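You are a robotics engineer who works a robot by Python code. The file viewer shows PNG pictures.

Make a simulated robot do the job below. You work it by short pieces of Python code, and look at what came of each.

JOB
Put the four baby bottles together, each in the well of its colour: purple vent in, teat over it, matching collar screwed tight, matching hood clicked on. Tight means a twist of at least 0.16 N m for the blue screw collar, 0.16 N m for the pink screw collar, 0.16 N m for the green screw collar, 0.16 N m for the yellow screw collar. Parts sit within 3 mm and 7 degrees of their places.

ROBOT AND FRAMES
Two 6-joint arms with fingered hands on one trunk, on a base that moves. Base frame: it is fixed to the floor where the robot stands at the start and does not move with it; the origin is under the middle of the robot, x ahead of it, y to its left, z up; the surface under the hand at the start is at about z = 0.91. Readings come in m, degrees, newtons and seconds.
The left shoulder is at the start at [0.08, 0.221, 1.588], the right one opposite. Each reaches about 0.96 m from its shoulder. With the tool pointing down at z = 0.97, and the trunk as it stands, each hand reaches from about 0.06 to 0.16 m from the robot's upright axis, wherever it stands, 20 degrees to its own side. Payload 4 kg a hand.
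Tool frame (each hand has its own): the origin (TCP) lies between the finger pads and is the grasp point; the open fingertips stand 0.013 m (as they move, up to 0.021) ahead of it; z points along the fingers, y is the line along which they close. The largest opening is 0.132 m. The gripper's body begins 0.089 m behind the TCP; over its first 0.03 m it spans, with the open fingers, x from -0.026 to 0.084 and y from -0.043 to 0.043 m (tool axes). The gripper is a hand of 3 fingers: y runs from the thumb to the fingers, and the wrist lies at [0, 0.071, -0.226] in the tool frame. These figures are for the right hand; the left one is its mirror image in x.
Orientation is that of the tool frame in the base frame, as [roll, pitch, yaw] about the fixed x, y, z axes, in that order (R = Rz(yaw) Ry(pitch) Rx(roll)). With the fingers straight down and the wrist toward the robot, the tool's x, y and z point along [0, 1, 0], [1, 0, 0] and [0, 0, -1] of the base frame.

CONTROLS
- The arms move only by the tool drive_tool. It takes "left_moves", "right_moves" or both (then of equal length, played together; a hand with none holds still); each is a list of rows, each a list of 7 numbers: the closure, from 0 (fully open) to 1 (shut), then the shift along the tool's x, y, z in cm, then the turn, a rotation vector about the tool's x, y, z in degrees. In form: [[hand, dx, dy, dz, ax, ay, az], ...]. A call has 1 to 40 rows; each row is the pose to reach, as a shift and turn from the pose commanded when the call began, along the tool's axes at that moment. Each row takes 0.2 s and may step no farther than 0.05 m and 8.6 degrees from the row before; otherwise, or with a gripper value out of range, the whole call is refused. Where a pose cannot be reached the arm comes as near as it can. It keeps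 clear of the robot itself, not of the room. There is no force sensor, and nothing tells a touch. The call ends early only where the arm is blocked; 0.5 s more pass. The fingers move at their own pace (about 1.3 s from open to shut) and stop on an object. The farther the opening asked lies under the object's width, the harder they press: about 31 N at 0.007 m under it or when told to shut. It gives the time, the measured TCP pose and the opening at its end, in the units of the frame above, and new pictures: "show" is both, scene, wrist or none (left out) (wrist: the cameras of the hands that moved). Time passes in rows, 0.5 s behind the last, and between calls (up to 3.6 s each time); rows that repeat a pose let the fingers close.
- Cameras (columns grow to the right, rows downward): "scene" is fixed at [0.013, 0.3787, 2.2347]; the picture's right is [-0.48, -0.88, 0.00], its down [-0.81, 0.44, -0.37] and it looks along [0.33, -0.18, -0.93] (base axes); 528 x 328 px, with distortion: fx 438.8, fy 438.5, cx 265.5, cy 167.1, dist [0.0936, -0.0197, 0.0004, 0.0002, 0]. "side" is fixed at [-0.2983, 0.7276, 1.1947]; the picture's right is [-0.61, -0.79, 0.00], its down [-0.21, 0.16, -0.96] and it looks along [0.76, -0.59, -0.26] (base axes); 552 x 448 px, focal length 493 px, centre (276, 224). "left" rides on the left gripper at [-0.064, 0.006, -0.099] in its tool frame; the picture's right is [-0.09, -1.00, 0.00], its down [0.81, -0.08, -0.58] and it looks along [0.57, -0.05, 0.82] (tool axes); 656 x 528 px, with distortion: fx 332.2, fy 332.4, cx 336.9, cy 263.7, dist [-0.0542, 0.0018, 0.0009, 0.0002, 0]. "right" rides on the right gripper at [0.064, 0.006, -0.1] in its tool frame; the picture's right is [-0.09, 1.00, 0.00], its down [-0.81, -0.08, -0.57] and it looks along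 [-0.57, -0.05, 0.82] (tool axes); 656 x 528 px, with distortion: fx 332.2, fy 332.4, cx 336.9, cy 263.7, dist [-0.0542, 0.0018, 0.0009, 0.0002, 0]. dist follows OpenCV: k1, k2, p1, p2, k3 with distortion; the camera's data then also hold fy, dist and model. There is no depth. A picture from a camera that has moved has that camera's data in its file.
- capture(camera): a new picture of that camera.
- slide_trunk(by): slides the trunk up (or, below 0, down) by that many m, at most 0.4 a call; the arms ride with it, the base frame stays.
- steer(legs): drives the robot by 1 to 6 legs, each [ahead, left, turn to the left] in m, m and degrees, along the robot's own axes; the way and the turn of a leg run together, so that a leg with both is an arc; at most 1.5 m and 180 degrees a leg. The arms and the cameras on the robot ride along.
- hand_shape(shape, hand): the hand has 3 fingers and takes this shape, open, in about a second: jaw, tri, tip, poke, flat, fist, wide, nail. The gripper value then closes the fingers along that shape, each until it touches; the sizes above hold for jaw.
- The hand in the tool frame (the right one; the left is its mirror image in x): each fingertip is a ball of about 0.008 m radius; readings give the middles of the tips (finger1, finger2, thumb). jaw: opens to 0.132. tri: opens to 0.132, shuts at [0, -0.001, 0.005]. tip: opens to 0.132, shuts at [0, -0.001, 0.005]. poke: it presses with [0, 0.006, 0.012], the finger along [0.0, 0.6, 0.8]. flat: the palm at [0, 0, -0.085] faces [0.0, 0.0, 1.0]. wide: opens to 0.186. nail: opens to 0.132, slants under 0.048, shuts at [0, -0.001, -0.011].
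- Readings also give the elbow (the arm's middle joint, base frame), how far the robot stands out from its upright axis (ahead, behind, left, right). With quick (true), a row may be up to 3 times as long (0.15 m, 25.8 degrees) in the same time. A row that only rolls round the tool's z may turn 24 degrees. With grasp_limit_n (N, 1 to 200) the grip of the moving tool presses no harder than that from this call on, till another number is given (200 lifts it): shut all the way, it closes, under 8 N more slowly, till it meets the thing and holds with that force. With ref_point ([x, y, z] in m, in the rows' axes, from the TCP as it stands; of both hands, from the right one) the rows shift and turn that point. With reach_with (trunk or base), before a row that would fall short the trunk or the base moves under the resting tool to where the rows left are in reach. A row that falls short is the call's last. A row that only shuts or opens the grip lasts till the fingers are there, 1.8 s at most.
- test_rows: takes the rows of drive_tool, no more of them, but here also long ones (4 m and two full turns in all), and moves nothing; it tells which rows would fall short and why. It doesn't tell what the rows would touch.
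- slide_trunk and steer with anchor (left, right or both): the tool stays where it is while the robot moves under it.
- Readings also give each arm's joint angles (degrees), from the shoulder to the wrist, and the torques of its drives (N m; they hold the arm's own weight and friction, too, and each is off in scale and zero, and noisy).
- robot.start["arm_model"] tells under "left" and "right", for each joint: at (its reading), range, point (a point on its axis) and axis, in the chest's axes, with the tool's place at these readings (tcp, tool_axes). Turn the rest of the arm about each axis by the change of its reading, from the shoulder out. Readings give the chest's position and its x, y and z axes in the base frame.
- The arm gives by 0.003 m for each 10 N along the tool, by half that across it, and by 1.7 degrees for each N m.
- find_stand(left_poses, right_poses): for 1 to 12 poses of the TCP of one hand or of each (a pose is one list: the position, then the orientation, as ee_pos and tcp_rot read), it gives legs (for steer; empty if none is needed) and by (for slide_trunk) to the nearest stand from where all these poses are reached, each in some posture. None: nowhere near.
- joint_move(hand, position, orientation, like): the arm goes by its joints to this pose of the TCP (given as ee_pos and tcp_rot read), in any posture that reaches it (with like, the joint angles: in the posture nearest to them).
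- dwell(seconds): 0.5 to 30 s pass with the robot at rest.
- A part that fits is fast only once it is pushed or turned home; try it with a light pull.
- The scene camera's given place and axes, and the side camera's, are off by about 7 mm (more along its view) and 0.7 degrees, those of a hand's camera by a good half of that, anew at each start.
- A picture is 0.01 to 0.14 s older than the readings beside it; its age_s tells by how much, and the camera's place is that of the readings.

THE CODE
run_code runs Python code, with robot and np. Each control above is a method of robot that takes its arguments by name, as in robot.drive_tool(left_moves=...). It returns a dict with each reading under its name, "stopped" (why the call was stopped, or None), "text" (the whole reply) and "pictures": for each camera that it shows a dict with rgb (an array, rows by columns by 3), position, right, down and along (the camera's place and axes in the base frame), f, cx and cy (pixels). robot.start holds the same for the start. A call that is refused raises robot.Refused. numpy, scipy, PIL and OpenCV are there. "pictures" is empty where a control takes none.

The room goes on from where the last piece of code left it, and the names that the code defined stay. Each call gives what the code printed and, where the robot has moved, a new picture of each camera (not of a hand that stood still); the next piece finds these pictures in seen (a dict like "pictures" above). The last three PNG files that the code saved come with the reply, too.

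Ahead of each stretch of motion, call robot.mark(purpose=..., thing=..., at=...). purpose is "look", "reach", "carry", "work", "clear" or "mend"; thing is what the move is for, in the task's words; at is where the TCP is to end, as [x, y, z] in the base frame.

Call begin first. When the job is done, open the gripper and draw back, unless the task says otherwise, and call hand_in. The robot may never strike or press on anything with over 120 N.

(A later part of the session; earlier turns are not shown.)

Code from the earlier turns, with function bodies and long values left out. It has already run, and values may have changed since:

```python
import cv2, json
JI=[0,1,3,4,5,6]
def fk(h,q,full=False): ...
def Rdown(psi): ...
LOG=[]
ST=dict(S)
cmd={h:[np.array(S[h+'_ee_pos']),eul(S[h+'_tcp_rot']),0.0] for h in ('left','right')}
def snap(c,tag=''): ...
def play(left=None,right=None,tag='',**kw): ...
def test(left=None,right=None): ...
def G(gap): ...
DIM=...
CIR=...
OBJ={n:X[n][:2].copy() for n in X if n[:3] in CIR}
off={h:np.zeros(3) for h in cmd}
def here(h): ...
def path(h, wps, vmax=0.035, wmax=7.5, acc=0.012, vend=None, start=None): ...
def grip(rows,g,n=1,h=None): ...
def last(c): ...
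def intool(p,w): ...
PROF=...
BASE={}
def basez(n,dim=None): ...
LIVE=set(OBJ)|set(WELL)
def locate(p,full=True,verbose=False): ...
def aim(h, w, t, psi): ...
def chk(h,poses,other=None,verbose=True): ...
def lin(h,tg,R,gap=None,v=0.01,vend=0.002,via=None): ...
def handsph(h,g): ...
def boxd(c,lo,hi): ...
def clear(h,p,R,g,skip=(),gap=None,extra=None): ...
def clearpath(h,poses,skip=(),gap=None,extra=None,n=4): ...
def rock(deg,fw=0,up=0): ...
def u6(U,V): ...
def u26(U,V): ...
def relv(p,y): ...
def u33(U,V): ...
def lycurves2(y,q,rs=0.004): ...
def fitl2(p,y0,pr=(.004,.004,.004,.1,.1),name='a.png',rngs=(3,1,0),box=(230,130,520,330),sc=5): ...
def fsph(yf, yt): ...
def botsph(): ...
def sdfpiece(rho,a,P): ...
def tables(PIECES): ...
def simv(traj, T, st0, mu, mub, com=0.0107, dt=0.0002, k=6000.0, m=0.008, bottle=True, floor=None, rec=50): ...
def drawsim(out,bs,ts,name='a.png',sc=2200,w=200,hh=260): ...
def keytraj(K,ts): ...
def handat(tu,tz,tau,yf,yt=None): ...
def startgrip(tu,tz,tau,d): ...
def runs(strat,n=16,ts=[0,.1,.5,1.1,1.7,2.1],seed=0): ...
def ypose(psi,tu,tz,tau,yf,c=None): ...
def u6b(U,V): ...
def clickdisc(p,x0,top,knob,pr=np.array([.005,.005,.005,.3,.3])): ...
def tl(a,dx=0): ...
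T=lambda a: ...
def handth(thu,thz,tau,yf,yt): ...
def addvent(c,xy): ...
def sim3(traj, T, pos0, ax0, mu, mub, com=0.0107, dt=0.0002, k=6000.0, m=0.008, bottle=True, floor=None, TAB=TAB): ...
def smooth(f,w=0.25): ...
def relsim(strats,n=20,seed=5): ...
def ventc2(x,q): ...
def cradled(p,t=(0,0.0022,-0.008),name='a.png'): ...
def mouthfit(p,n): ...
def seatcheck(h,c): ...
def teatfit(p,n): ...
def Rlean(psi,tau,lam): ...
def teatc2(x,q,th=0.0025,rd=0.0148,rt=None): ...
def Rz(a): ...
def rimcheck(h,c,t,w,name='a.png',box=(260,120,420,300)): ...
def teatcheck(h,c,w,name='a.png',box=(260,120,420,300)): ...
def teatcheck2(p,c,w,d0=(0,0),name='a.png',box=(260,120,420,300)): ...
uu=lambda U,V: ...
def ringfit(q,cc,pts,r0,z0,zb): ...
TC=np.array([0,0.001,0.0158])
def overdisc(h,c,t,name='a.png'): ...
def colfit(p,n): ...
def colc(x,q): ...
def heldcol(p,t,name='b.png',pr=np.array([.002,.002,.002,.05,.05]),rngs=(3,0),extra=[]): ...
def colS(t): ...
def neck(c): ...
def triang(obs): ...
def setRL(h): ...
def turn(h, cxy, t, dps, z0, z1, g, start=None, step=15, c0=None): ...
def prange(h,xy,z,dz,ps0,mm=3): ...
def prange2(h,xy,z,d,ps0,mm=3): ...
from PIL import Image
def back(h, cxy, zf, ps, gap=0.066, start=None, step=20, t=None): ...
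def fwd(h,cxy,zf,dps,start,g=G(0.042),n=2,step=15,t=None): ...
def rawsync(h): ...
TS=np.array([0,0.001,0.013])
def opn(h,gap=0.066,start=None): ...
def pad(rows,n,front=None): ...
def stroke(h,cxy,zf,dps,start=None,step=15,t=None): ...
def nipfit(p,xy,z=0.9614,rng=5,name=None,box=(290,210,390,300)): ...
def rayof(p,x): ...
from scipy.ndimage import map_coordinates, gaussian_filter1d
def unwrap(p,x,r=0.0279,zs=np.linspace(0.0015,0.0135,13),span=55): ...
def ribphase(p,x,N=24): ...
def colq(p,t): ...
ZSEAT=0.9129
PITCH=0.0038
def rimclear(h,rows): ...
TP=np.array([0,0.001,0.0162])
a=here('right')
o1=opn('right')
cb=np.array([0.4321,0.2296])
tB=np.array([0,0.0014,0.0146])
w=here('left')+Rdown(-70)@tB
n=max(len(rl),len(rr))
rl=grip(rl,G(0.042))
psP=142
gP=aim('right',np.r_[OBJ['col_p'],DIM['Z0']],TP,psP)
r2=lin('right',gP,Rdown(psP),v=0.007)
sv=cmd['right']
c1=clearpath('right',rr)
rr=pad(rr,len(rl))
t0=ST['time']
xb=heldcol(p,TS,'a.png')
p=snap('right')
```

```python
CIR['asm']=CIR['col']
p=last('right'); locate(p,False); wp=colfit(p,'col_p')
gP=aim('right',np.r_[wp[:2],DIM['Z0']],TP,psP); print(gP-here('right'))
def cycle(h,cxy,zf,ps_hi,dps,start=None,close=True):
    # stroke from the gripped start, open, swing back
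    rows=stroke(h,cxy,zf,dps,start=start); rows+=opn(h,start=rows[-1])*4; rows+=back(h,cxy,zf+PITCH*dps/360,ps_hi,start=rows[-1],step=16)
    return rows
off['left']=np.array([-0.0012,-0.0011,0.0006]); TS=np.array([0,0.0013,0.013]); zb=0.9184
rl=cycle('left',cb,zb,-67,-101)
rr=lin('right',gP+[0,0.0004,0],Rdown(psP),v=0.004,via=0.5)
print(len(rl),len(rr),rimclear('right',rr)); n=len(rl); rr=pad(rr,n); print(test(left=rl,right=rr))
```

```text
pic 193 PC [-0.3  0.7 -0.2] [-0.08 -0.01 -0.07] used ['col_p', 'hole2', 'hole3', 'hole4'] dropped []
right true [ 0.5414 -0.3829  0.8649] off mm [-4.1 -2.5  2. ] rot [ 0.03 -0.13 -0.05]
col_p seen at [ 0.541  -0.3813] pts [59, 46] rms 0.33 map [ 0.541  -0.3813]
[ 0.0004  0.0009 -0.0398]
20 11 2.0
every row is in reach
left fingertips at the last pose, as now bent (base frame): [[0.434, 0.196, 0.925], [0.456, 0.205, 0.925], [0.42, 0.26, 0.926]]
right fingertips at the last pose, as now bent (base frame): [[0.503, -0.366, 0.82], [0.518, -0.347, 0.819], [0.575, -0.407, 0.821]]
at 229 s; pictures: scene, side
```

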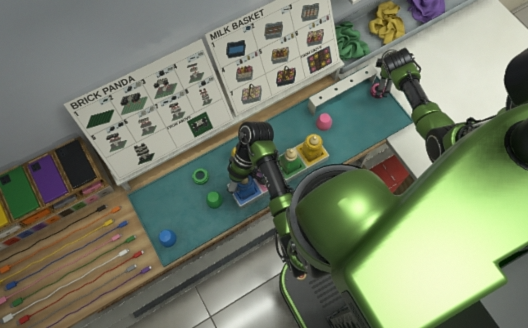

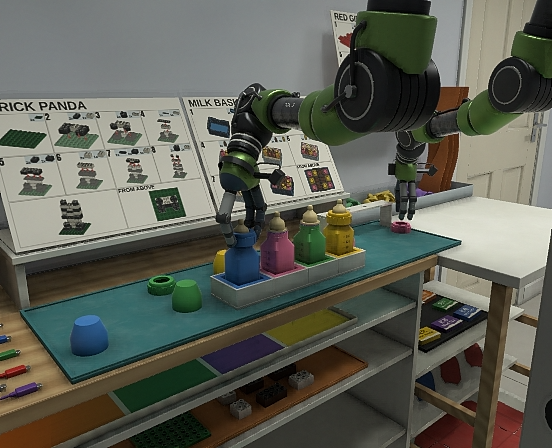

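```python
rr=lin('right',gP+[0,0.0004,0],Rdown(psP),v=0.004,via=0.5); rr+=[rr[-1]]; rr=grip(rr,G(0.042)); rl=grip(rl,G(0.042)); rr=pad(rr,len(rl))
robot.mark(purpose='work',thing='blue screw collar',at=[float(v) for v in rl[-1][0]+off['left']])
t0=ST['time']; r=play(left=rl,right=rr,tag='b stroke2, grip col_p'); print('dt',ST['time']-t0)
p=snap('left'); rawsync('left'); xb=heldcol(p,TS,'a.png'); print('phase',ribphase(p,xb)[:3])
p=snap('right'); LIVE.discard('col_p'); rawsync('right'); xp=heldcol(p,TP,'b.png'); tP=intool(p,xp[:3])
```

```text
left pos [0.4311 0.2307 0.9303] psi -66.80 err mm [-1.7 -1.2  0.6] deg [-0.09 -0.05  0.2 ] gap 0.0478 q [-8.2, -0.2, 0.0, 90.7, -35.5, -109.5, -65.1] tq [0.13, 7.24, 0.27, 8.09, -0.7, -0.24, -0.18]
right pos [ 0.5423 -0.3798  0.8248] psi 142.00 err mm [-3.6 -0.8  1.8] deg [ 0.03 -0.13 -0.05] gap 0.0487 q [16.0, 11.8, 0.0, 57.5, -25.6, -33.9, -141.1] tq [-1.41, 14.5, 1.35, 6.78, -0.27, 0.54, 0.27]
dt 6.200000000000017
left raw [0.4311 0.2308 0.93  ] off [-1.7 -1.1  0.3]
fit rms px [(0, 38, 0.42), (1, 37, 0.43), (2, 30, 0.38)]
collar foot [0.432  0.2294 0.9175] tilt [-0.26  0.56] in tool [0.0003 0.0016 0.0125]
phase (np.float64(-6.556311497058993), np.float64(0.1548701776251101), np.float64(-66.90128693146394))
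right raw [ 0.5422 -0.3803  0.8252] off [-3.8 -1.3  2.2]
fit rms px [(0, 57, 0.3), (1, 41, 0.38), (2, 33, 0.45)]
collar foot [ 0.541  -0.3797  0.8102] tilt [-0.47  0.06] in tool [0.0002 0.0013 0.015 ]
at 235 s; pictures: scene, right, side, a.png, b.png
```

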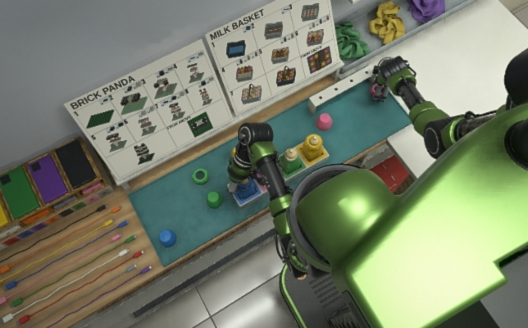

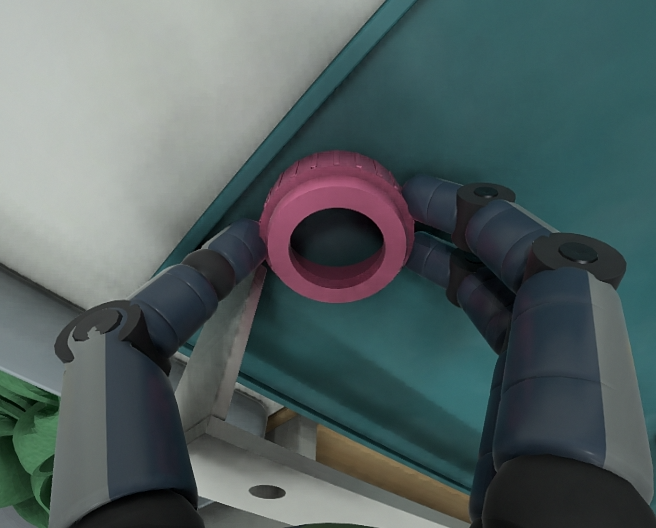

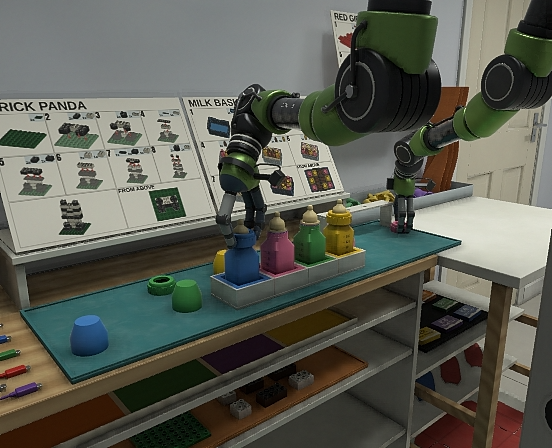

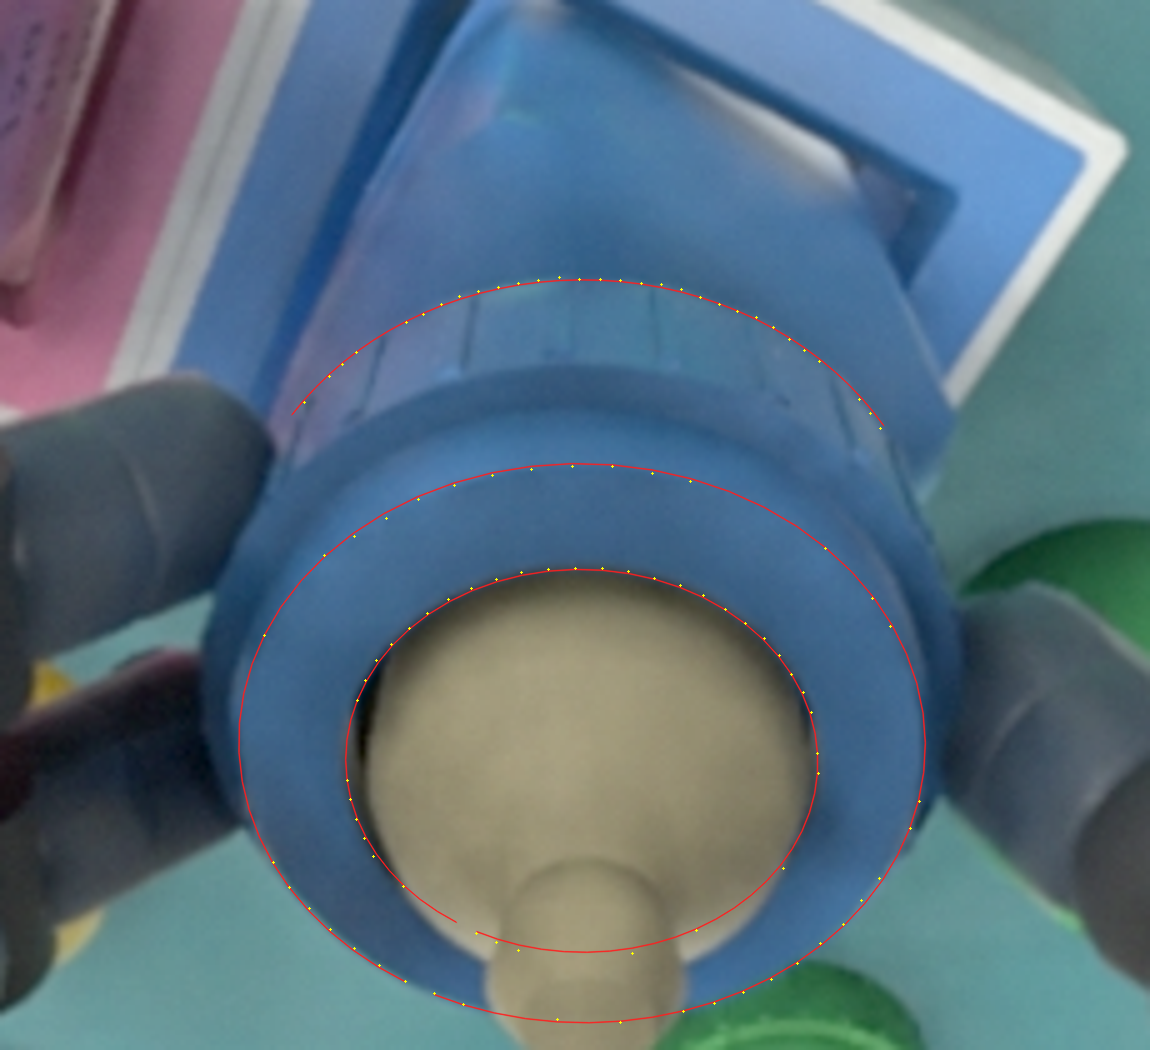

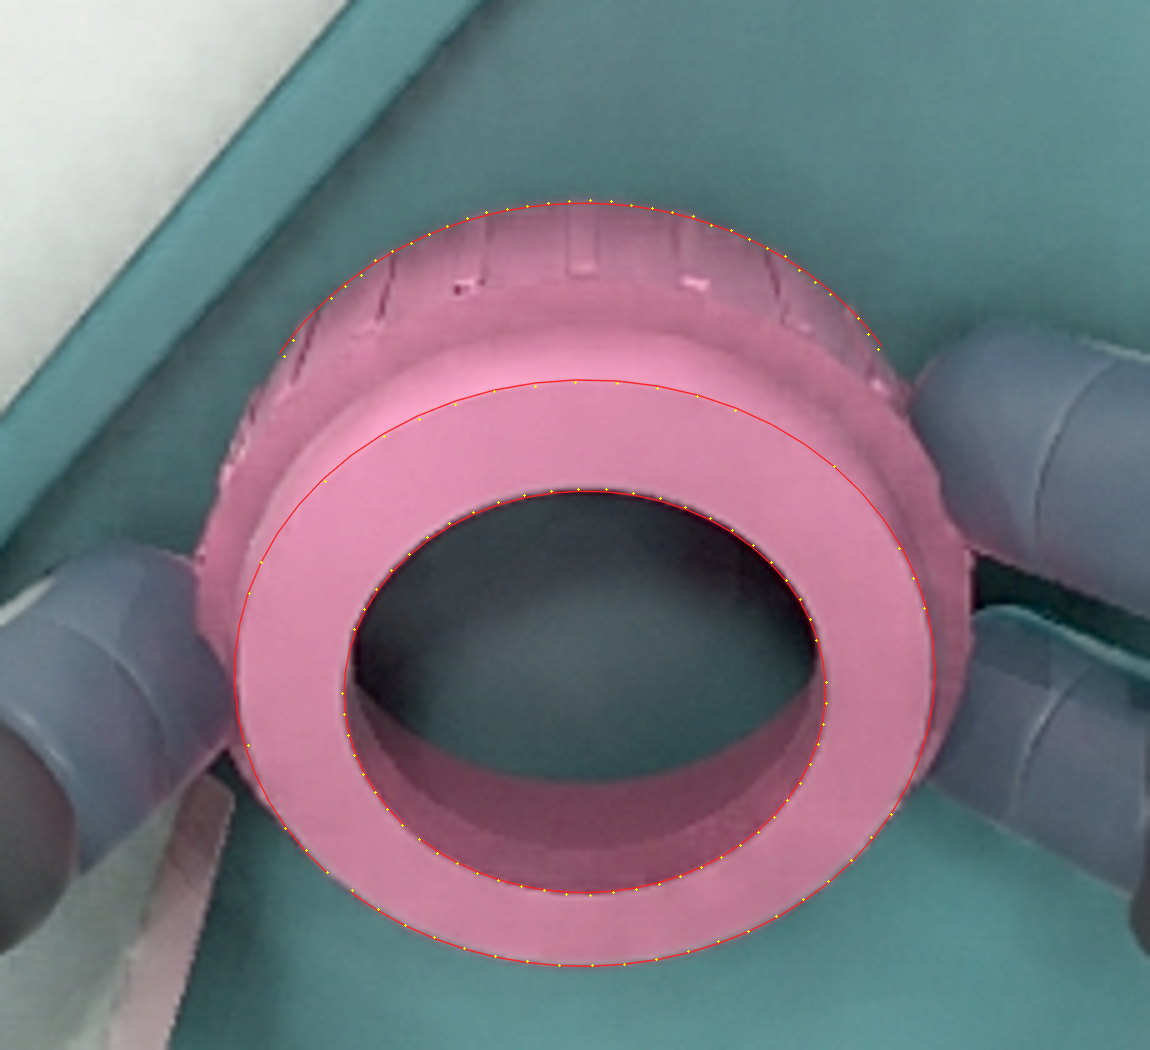

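```python
off['left']=np.array([-0.0013,-0.0011,0.0005]); zb=0.9174
rl=grip(cycle('left',cb,zb,-65.5,-101.5),G(0.042))
a=here('right'); wt=np.array([0.455,-0.085,1.0])
rr=path('right',[(a+[-0.006,0.0,0.085],psP,None,0.04,0.024),(np.array([0.49,-0.30,0.985]),155,None,0.08,0.03),(wt,185,None,0,0.03)],vmax=0.03)
print(len(rl),len(rr)); n=max(len(rl)-1,len(rr)); rr=pad(rr,n+1); rl=pad(rl[:-1],n)+rl[-1:]
c1=clearpath('right',rr,extra=colS(tP),gap=0.0487); ok=chk('left',rl,rr) and chk('right',rr,rl); tx=test(left=rl,right=rr); print(tx); assert ok and 'every row' in tx and c1>0.001
robot.mark(purpose='carry',thing='pink screw collar',at=[float(v) for v in wt])
t0=ST['time']; r=play(left=rl,right=rr,tag='b stroke3, col_p carry'); print('dt',ST['time']-t0)
p=snap('left'); rawsync('left'); xb=heldcol(p,TS,'a.png'); print('phase',ribphase(p,xb)[:3])
p=snap('right'); locate(p,False); xp=heldcol(p,tP,None); tP=intool(p,xp[:3])
```

```text
21 17
clear mm [('mat', 4.3), ('rack', 9.2), ('asm@y', 30.4), ('obs@y', 62.5)]
left 21 rows; joint margin 5 at 19 arm gap 0.148 q end [  -8.    1.    0.   89.  -35. -110.  -64.]
right 21 rows; joint margin 11 at 10 arm gap 0.148 q end [ -23.   -6.    0.  108.  -13.  -64. -160.]
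every row is in reach
left fingertips at the last pose, as now bent (base frame): [[0.435, 0.197, 0.924], [0.457, 0.206, 0.924], [0.419, 0.26, 0.925]]
right fingertips at the last pose, as now bent (base frame): [[0.424, -0.101, 0.995], [0.421, -0.077, 0.995], [0.488, -0.083, 0.997]]
left pos [0.4315 0.2317 0.9286] psi -65.30 err mm [-1.4 -0.2 -0.2] deg [ 0.05 -0.1   0.2 ] gap 0.0492 q [-8.0, 0.3, 0.0, 90.0, -35.2, -110.0, -63.7] tq [0.26, 6.96, 0.28, 8.22, -0.69, -0.23, -0.19]
right pos [ 0.4551 -0.0859  1.0007] psi -174.90 err mm [-3.7 -2.2  2.9] deg [ 0.03 -0.13  0.05] gap 0.0489 q [-23.0, -7.9, 0.0, 110.3, -12.7, -64.1, -160.5] tq [-1.33, 6.92, 0.97, 7.56, -0.14, 0.59, 0.09]
dt 5.400000000000006
left raw [0.4324 0.2316 0.9285] off [-0.5 -0.3 -0.3]
fit rms px [(0, 35, 0.49), (1, 32, 0.38), (2, 30, 0.37)]
collar foot [0.4322 0.2289 0.9156] tilt [-0.74  0.5 ] in tool [-0.0014  0.0023  0.0129]
phase (np.float64(-3.855294758723497), np.float64(0.21644444465817617), np.float64(-65.36685036999265))
pic 197 PC [-0.2  0.2 -0.3] [-0.08 -0.02  0.02] used ['asm@y', 'col_g', 'hole1', 'hood_g', 'hood_p', 'hood_y', 'teat@g'] dropped ['hood_b', 'teat@p']
right true [ 0.4546 -0.0853  1.0011] off mm [-4.2 -1.6  3.3] rot [ 0.05 -0.17  0.06]
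fit rms px [(0, 58, 0.37), (1, 42, 0.35), (2, 29, 0.36)]
collar foot [ 0.4533 -0.0856  0.9861] tilt [-0.51  0.07] in tool [0.0002 0.0013 0.015 ]
at 241 s; pictures: scene, right, side, a.png
```

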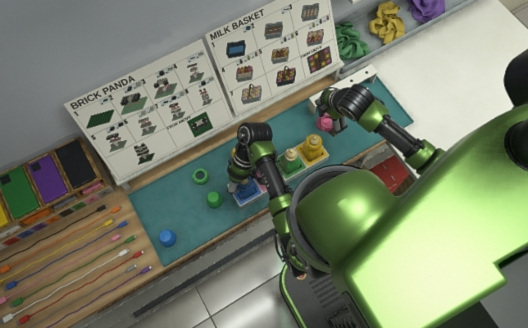

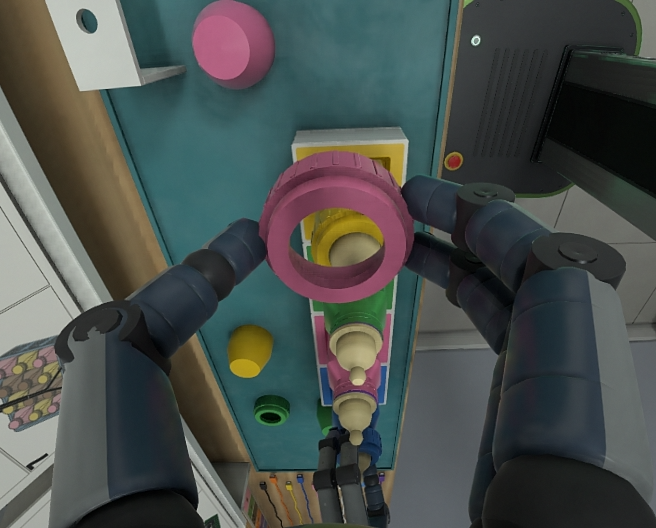

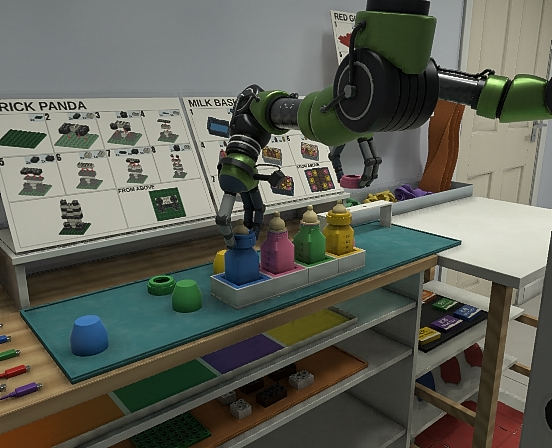

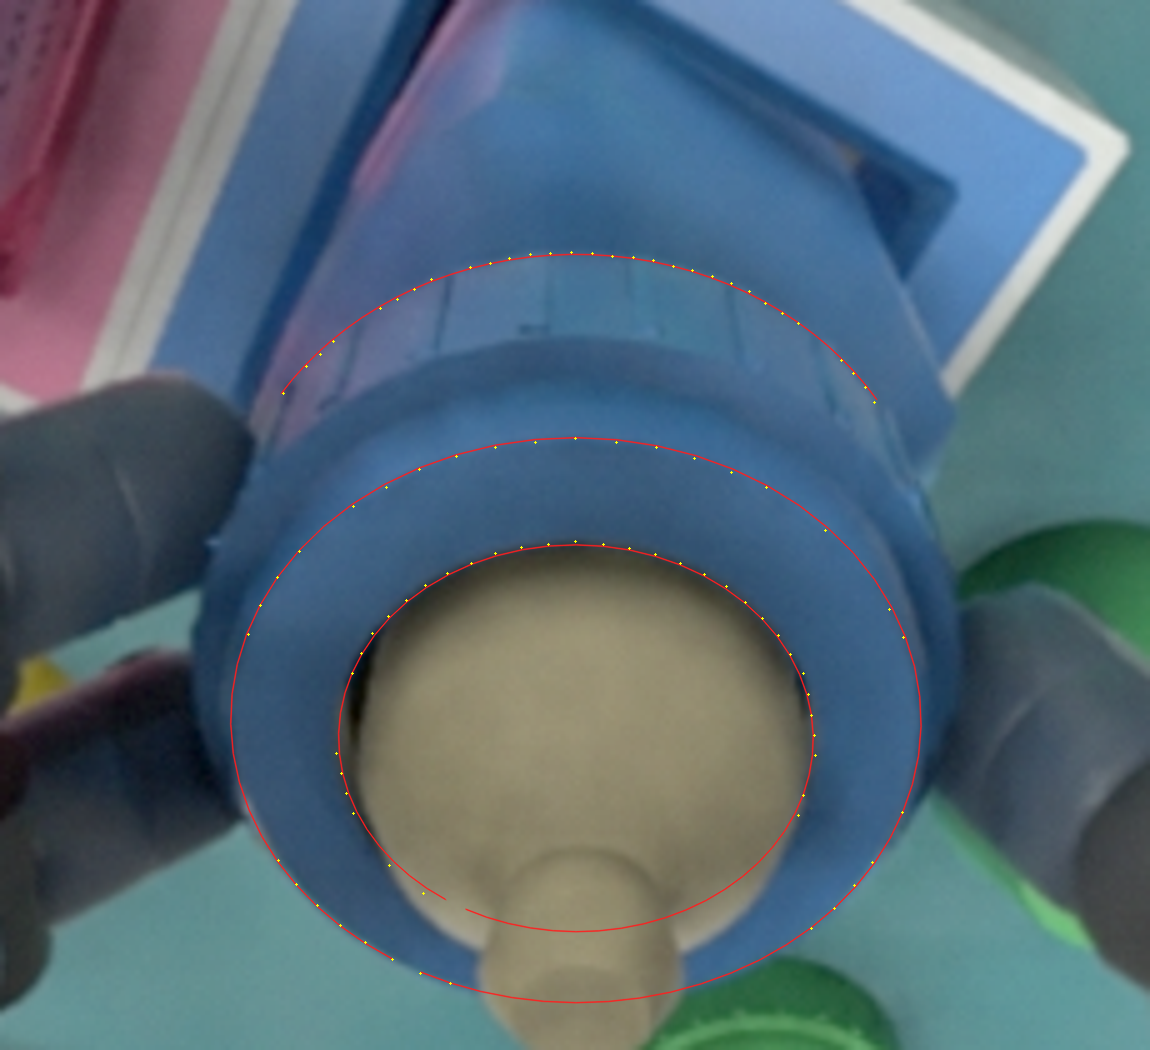

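```python
def cyc1(h,cxy,zf,ps_hi,dps,start=None,step=15,bstep=16):
    rows=stroke(h,cxy,zf,dps,start=start,step=step); rows+=opn(h,start=rows[-1]); rows+=back(h,cxy,zf+PITCH*dps/360,ps_hi,start=rows[-1],step=bstep)
    return grip(rows,G(0.042))
off['left']=np.array([-0.0011,-0.0008,0.0003]); cb=np.array([0.4321,0.2293]); zb=0.9161
rl=cyc1('left',cb,zb,-65.5,-103); rl+=cyc1('left',cb,zb-0.0011,-65.5,-103,start=rl[-1]); print(len(rl))
ok=chk('left',rl); tx=test(left=rl); print(tx); assert ok and 'every row' in tx
robot.mark(purpose='work',thing='blue screw collar',at=[float(v) for v in rl[-1][0]+off['left']])
t0=ST['time']; r=play(left=rl,tag='b stroke4,5'); print('dt',ST['time']-t0)
p=snap('left'); rawsync('left'); xb=heldcol(p,TS,'a.png'); print('phase',ribphase(p,xb)[:3])
```

```text
36
left 36 rows; joint margin 5 at 16 arm gap 0.151 q end [  -8.    1.    0.   88.  -35. -109.  -64.]
every row is in reach
left fingertips at the last pose, as now bent (base frame): [[0.435, 0.195, 0.922], [0.457, 0.205, 0.922], [0.419, 0.26, 0.924]]
left pos [0.4321 0.2322 0.9257] psi -65.30 err mm [-0.6  0.9 -0.9] deg [0.19 0.07 0.2 ] gap 0.0483 q [-8.2, 0.4, 0.0, 89.4, -35.3, -109.9, -63.3] tq [0.13, 7.45, 0.13, 8.21, -0.68, -0.29, -0.19]
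dt 11.399999999999977
left raw [0.4319 0.2322 0.9268] off [-0.8  0.9  0.2]
fit rms px [(0, 32, 0.44), (1, 36, 0.41), (2, 30, 0.35)]
collar foot [0.4318 0.2299 0.914 ] tilt [-0.64  0.5 ] in tool [-0.001   0.0021  0.0128]
phase (np.float64(1.5924959112966806), np.float64(0.17061616382748152), np.float64(-65.32772842849215))
at 252 s; pictures: scene, side, a.png
```

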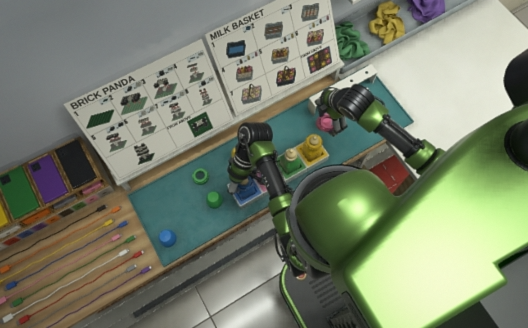

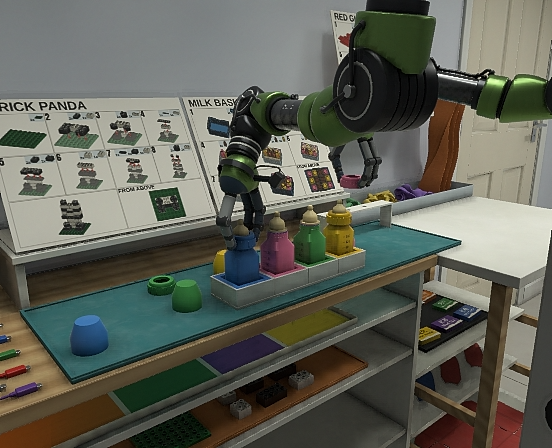

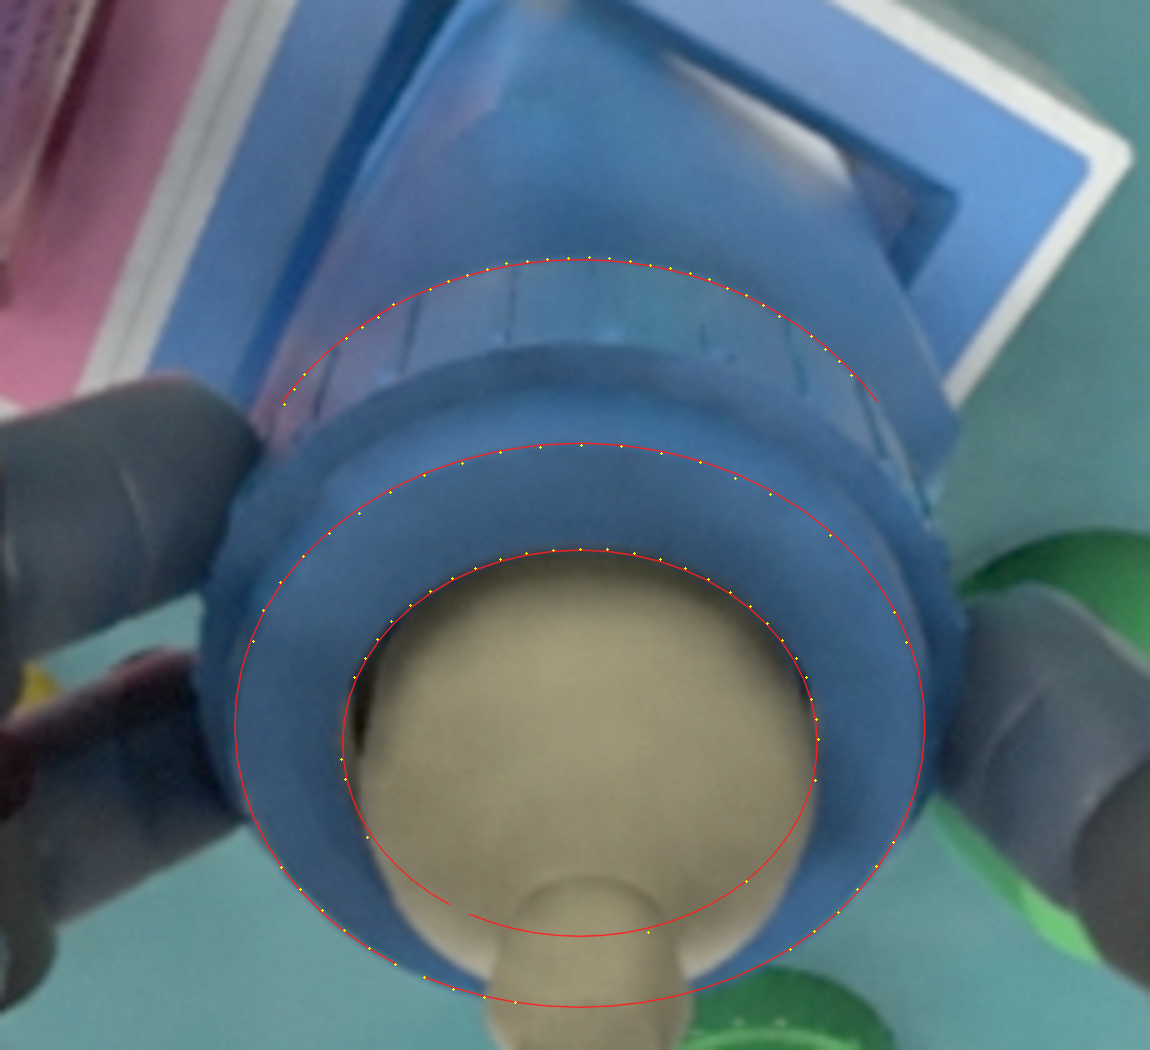

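```python
def ribs(h,n=2,name='b.png'):
    ims=[]
    for q in [q for q in LOG if q['cam']==h and q.get('tag','')==''][-n:]:
        x=colq(q,TS); A,U,ps=unwrap(q,x); U=(U-gaussian_filter1d(U,30,axis=1))*(6 if h=='right' else 12)+128; ims.append(np.repeat(np.clip(U,0,255),4,0)); ims.append(np.zeros((4,U.shape[1]))); print(q['id'],'phase %.1f amp %.2f psi %.2f'%ribphase(q,x)[:3])
    im=np.vstack(ims).astype(np.uint8); Image.fromarray(im).resize((im.shape[1]*2,im.shape[0]*2)).save(name)
off['left']=np.array([-0.0011,-0.0005,0.0003]); zb=0.9139
rl=stroke('left',cb,zb,-103.5,step=12)
tx=test(left=rl); print(tx); assert 'every row' in tx
robot.mark(purpose='work',thing='blue screw collar',at=[float(v) for v in rl[-1][0]+off['left']])
r=play(left=rl,tag='b stroke6',grasp_limit_n=12)
p=snap('left'); rawsync('left'); xb=heldcol(p,TS,'a.png'); ribs('left')
```

```text
every row is in reach
left fingertips at the last pose, as now bent (base frame): [[0.399, 0.235, 0.921], [0.404, 0.211, 0.921], [0.465, 0.235, 0.922]]
left pos [0.4343 0.2293 0.9266] psi -168.60 err mm [-0.2 -0.7  1.1] deg [ 0.38 -0.1   0.4 ] gap 0.0483 q [-1.2, -14.8, 0.0, 103.9, -10.8, -49.9, -163.4] tq [0.77, 3.67, 0.4, 8.53, -0.61, 0.62, -0.61]
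left raw [0.4341 0.2293 0.9258] off [-0.4 -0.8  0.3]
fit rms px [(0, 33, 0.35), (1, 35, 0.22), (2, 29, 0.45)]
collar foot [0.4323 0.2294 0.9137] tilt [0.02 0.56] in tool [-0.0005  0.0018  0.012 ]
198 phase 1.6 amp 0.17 psi -65.33
199 phase 1.1 amp 0.20 psi -168.60
at 255 s; pictures: scene, left, side, a.png, b.png
```

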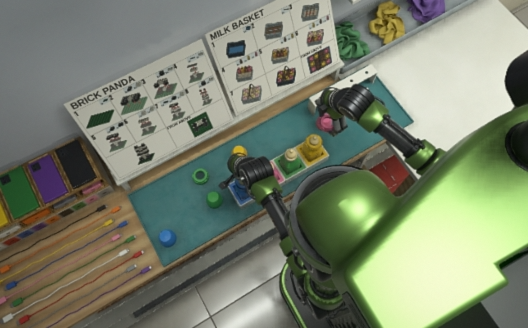

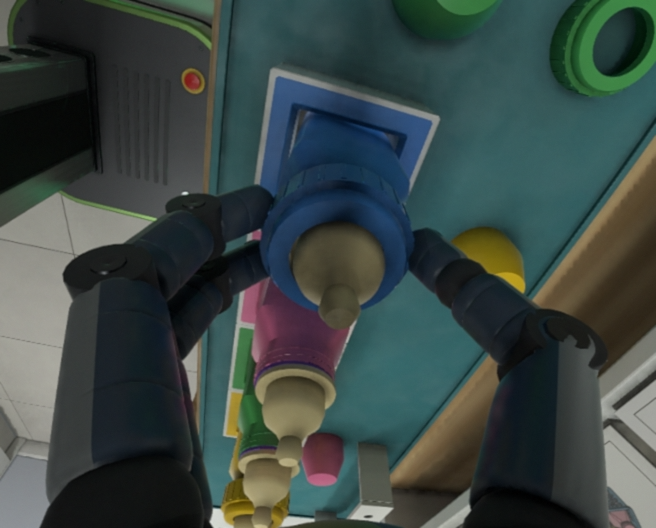

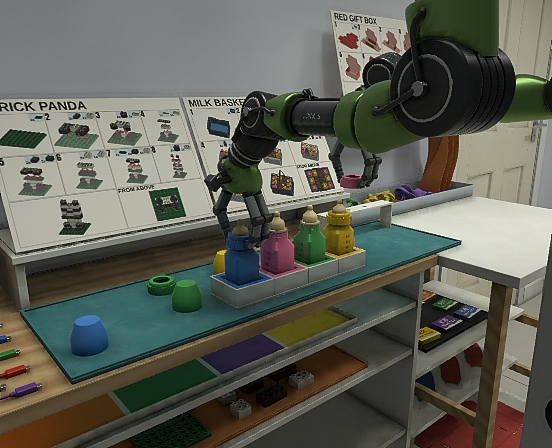

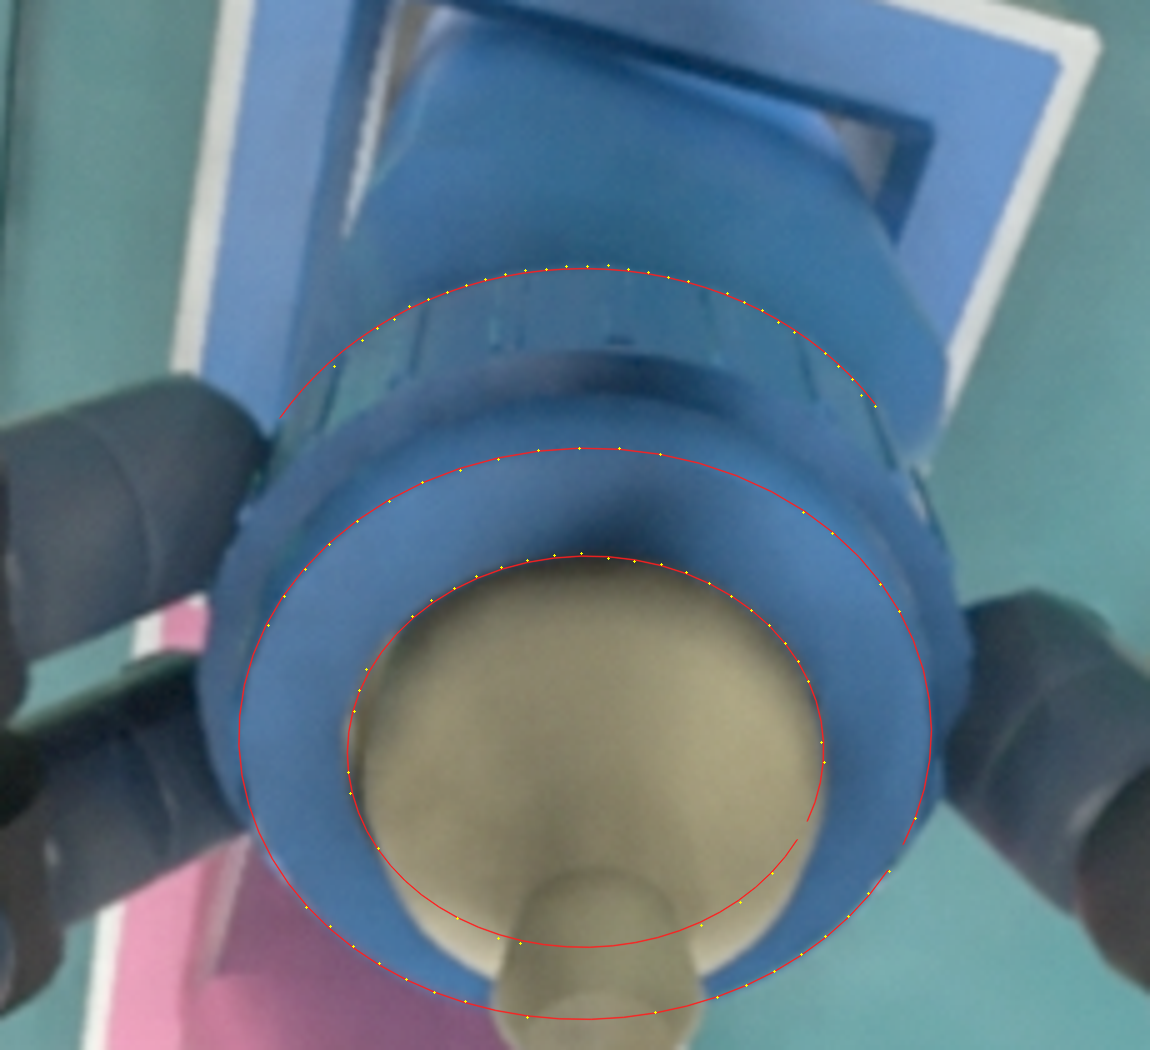

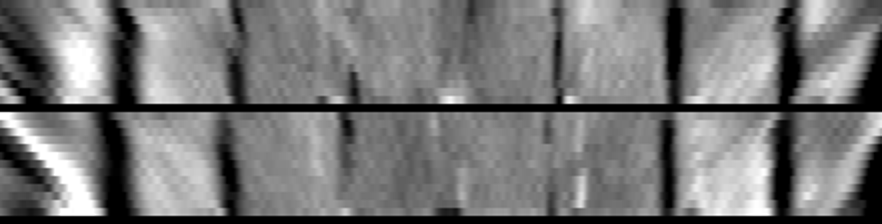

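```python
p1=last('left'); t1=np.array(ST['left_joint torques']); 
robot.mark(purpose='clear',thing='blue screw collar',at=[float(v) for v in here('left')])
r=play(left=opn('left'),tag='b open')
p2=snap('left'); rawsync('left'); xb=heldcol(p2,TS,'a.png'); ribs('left',3)
def relrot(p1,p2,mask=None):
    # small pose change between two hand pictures from background features on the mat
    g1=cv2.cvtColor(p1['rgb'],cv2.COLOR_RGB2GRAY); g2=cv2.cvtColor(p2['rgb'],cv2.COLOR_RGB2GRAY)
    m=np.full(g1.shape,255,np.uint8); m[170:,20:285]=0; m[150:340,250:425]=0; m[210:,400:630]=0; m[100:170,280:420]=0
    if p1['cam']=='right': m=m[:,::-1].copy(); m[160:,380:]=0
    P=cv2.goodFeaturesToTrack(g1,150,0.01,7,mask=m); Q,st,er=cv2.calcOpticalFlowPyrLK(g1,g2,P,None,winSize=(15,15)); P=P[st[:,0]==1,0];Q=Q[st[:,0]==1,0]
    M,inl=cv2.estimateAffinePartial2D(P,Q,method=cv2.RANSAC,ransacReprojThreshold=0.7); print('image turn deg %.2f'%np.degrees(np.arctan2(M[1,0],M[0,0])),'n',int(inl.sum()),len(P),'shift',np.round(np.median(Q-P,0),2))
relrot(p1,p2); print(np.array(ST['left_joint torques'])-t1)
```

```text
left pos [0.4341 0.2295 0.9266] psi -169.00 err mm [-0.4 -0.5  1.1] deg [ 0.26 -0.02  0.  ] gap 0.0645 q [-1.1, -14.8, 0.0, 104.0, -10.3, -49.8, -164.1] tq [-0.36, 3.05, 0.11, 8.78, -0.23, 0.49, -0.17]
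left raw [0.4342 0.2295 0.9266] off [-0.3 -0.6  1.1]
fit rms px [(0, 34, 0.31), (1, 41, 0.32), (2, 27, 0.33)]
collar foot [0.4327 0.229  0.9141] tilt [0.08 0.72] in tool [0.0002 0.0016 0.0125]
198 phase 1.6 amp 0.17 psi -65.33
199 phase 1.1 amp 0.20 psi -168.60
200 phase 2.1 amp 0.21 psi -168.98
image turn deg -0.34 n 49 110 shift [0.91 0.16]
[-1.13 -0.62 -0.29  0.25  0.38 -0.13  0.44]
at 256 s; pictures: scene, left, side, a.png, b.png
```

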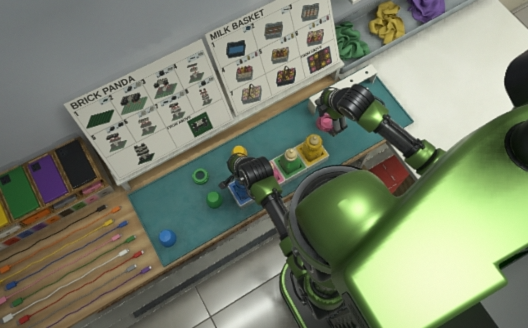

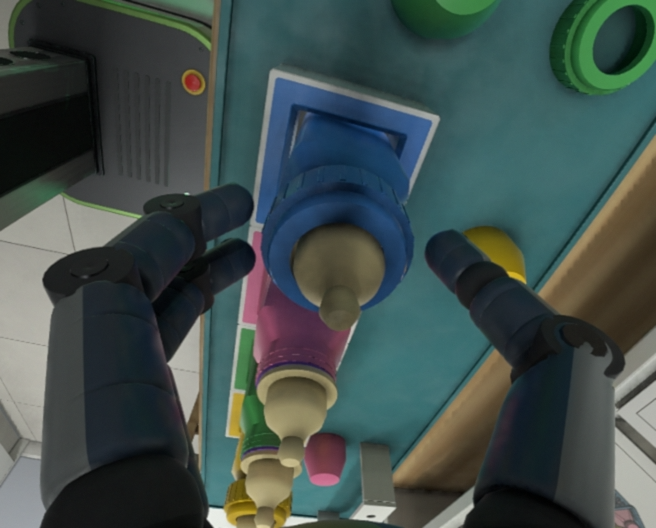

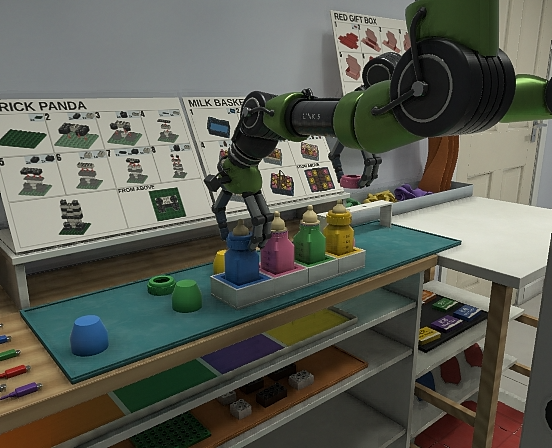

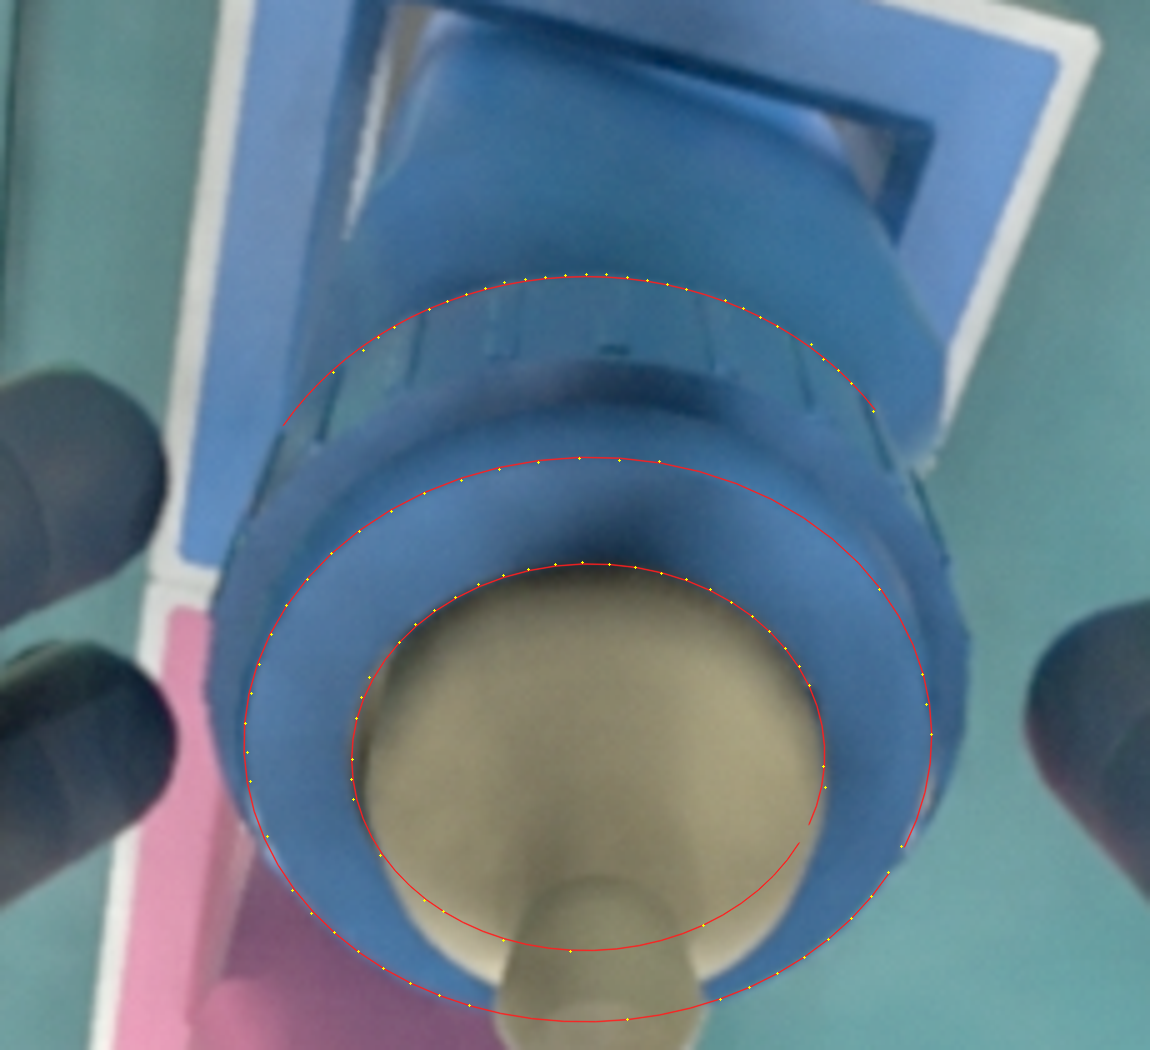

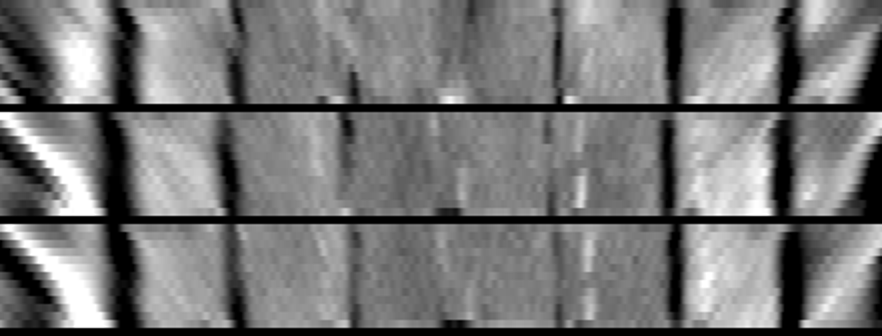

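```python
def wrench(h,q,dt,sig=np.array([.6,.6,.5,.12,.12,.08]),fp=3.0,mp=0.15):
    p,Rr,pts,axs=fk(h,np.array(q),True); J=np.r_[np.cross(axs,p-pts).T,axs.T]; d=np.array(dt)[JI]
    A=np.vstack([J.T/sig[:,None],np.diag([1/fp,1/fp,1/(3*fp),1/mp,1/mp,1e-3])]); b=np.r_[d/sig,np.zeros(6)]
    w=np.linalg.lstsq(A,b,rcond=None)[0]; C=np.linalg.inv(A.T@A); print('F',np.round(w[:3],1),'M',np.round(w[3:],2),'Mz sd',round(np.sqrt(C[5,5]),2),'exact',np.round(np.linalg.solve(J.T,d),2)); return w
wrench('left',ST['left_joint angles'],t1-np.array(ST['left_joint torques']))
wrench('right',[-35.2,10.4,0,77.1,-33.2,-111.3,-58.0],np.array([0.84,13.04,1.8,6.67,-0.44,-0.13,0.84])-np.array([-1.0,12.3,1.22,7.0,-0.32,0.0,0.05]))
```

```text
F [ 0.9  2.1 -0.8] M [-0.03  0.03 -0.35] Mz sd 0.13 exact [ 2.24  4.95 -1.23 -0.72  0.33 -0.6 ]
F [ 1.8 -0.3 -1.2] M [ 0.03  0.05 -0.87] Mz sd 0.11 exact [ 4.45  0.1  -2.5  -0.13  0.65 -1.05]
at 256 s; pictures: none, as the robot has not moved
```

```python
OBJ['asm@b']=np.array([0.4324,0.2293]); BASE['asm@b']=('as',); LIVE.add('asm@b'); LIVE.discard('teat@b')
off['left']=np.array([-0.0008,-0.0008,0.0007]); a=here('left'); psG=-112; gG=aim('left',np.r_[OBJ['col_g'],DIM['Z0']],TC,psG)
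rl=path('left',[(a+[0,0,0.075],-160,0.066,0.03,0.03),(np.r_[gG[:2]-[0.015,0.01],0.965],psG,0.065,0.06,0.04),(gG+[0,0,0.035],psG,0.065,0,0.03)])
print(prange('right',OBJ['teat@p'],0.962,0.06,150),prange('right',OBJ['teat@p'],1.0,0.06,150))
psS=213; hv=aim('right',np.r_[OBJ['teat@p'],0.946],tP,psS)
rr=path('right',[(np.r_[hv[:2],1.0],psS-3,None,0.016,0.03),(hv,psS,None,0,0.010)],vmax=0.03)
print(len(rl),len(rr))
for d in (3,5,7):
    r_=[tuple(cmd['right'])]*d+rr; n=max(len(r_),len(rl)); chk('right',pad(r_,n),pad(rl,n))
clearpath('left',rl); clearpath('right',rr,extra=colS(tP),gap=0.0487)
sv=cmd['left']; cmd['left']=list(rl[-1]); r2=lin('left',gG,Rdown(psG)); clearpath('left',r2,skip=('col_g',)); cmd['left']=sv; chk('left',rl+r2,[rr[-1]])
```

```text
[(96, 4), (216, 30)] [(110, 3), (216, 25)]
15 13
right 16 rows; joint margin 9 at 15 arm gap 0.023 q end [ -47.   11.    0.   82.  -11.  -54. -163.]
right 18 rows; joint margin 9 at 17 arm gap 0.021 q end [ -47.   11.    0.   82.  -11.  -54. -163.]
right 20 rows; joint margin 9 at 19 arm gap 0.021 q end [ -47.   11.    0.   82.  -11.  -54. -163.]
clear mm [('asm@b', 5.5), ('obs@b', 11.8), ('col_g', 22.3), ('mat', 37.8)]
clear mm [('teat@p', 8.2), ('obs@p', 23.3), ('teat@g', 23.7), ('asm@y', 23.8)]
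clear mm [('mat', 2.8), ('shelf', 38.2), ('board', 41.1), ('hood_g', 41.8)]
left 19 rows; joint margin 9 at 0 arm gap -0.034 q end [  7.  20.   0.  45. -45. -53. -94.]
at 256 s; pictures: none, as the robot has not moved
```

```python
for ps in (-112,-125,-135,-145,-155):
    g_=aim('left',np.r_[OBJ['col_g'],DIM['Z0']],TC,ps)
    rl=path('left',[(a+[0,0,0.075],-160,0.066,0.03,0.03),(np.r_[g_[:2]-[0.015,0.0],0.965],ps,0.065,0.06,0.04),(g_+[0,0,0.035],ps,0.065,0,0.03)])
    sv=cmd['left']; cmd['left']=list(rl[-1]); r2=lin('left',g_,Rdown(ps)); print(ps); clearpath('left',r2,skip=('col_g',)); cmd['left']=sv
    r_=[tuple(cmd['right'])]*4+rr; n=max(len(r_),len(rl)); chk('left',pad(rl,n)+r2,pad(r_,n))
```

```text
-112
clear mm [('mat', 2.8), ('shelf', 38.2), ('board', 41.1), ('hood_g', 41.8)]
left 21 rows; joint margin 9 at 0 arm gap 0.022 q end [  7.  20.   0.  45. -45. -53. -94.]
-125
clear mm [('mat', 2.8), ('shelf', 26.7), ('board', 31.0), ('hood_g', 31.1)]
left 21 rows; joint margin 9 at 0 arm gap 0.028 q end [   8.   17.    0.   49.  -42.  -45. -108.]
-135
clear mm [('mat', 2.8), ('shelf', 19.1), ('hood_g', 23.3), ('board', 24.3)]
left 21 rows; joint margin 9 at 0 arm gap 0.035 q end [   9.   16.    0.   52.  -37.  -39. -121.]
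-145
clear mm [('mat', 2.7), ('shelf', 12.8), ('hood_g', 17.0), ('board', 18.8)]
left 21 rows; joint margin 9 at 0 arm gap 0.043 q end [  11.   14.    0.   53.  -29.  -34. -136.]
-155
clear mm [('mat', 2.7), ('shelf', 8.1), ('hood_g', 12.8), ('board', 14.6)]
left 21 rows; joint margin 8 at 7 arm gap 0.052 q end [  12.   13.    0.   54.  -17.  -30. -155.]
at 256 s; pictures: none, as the robot has not moved
```

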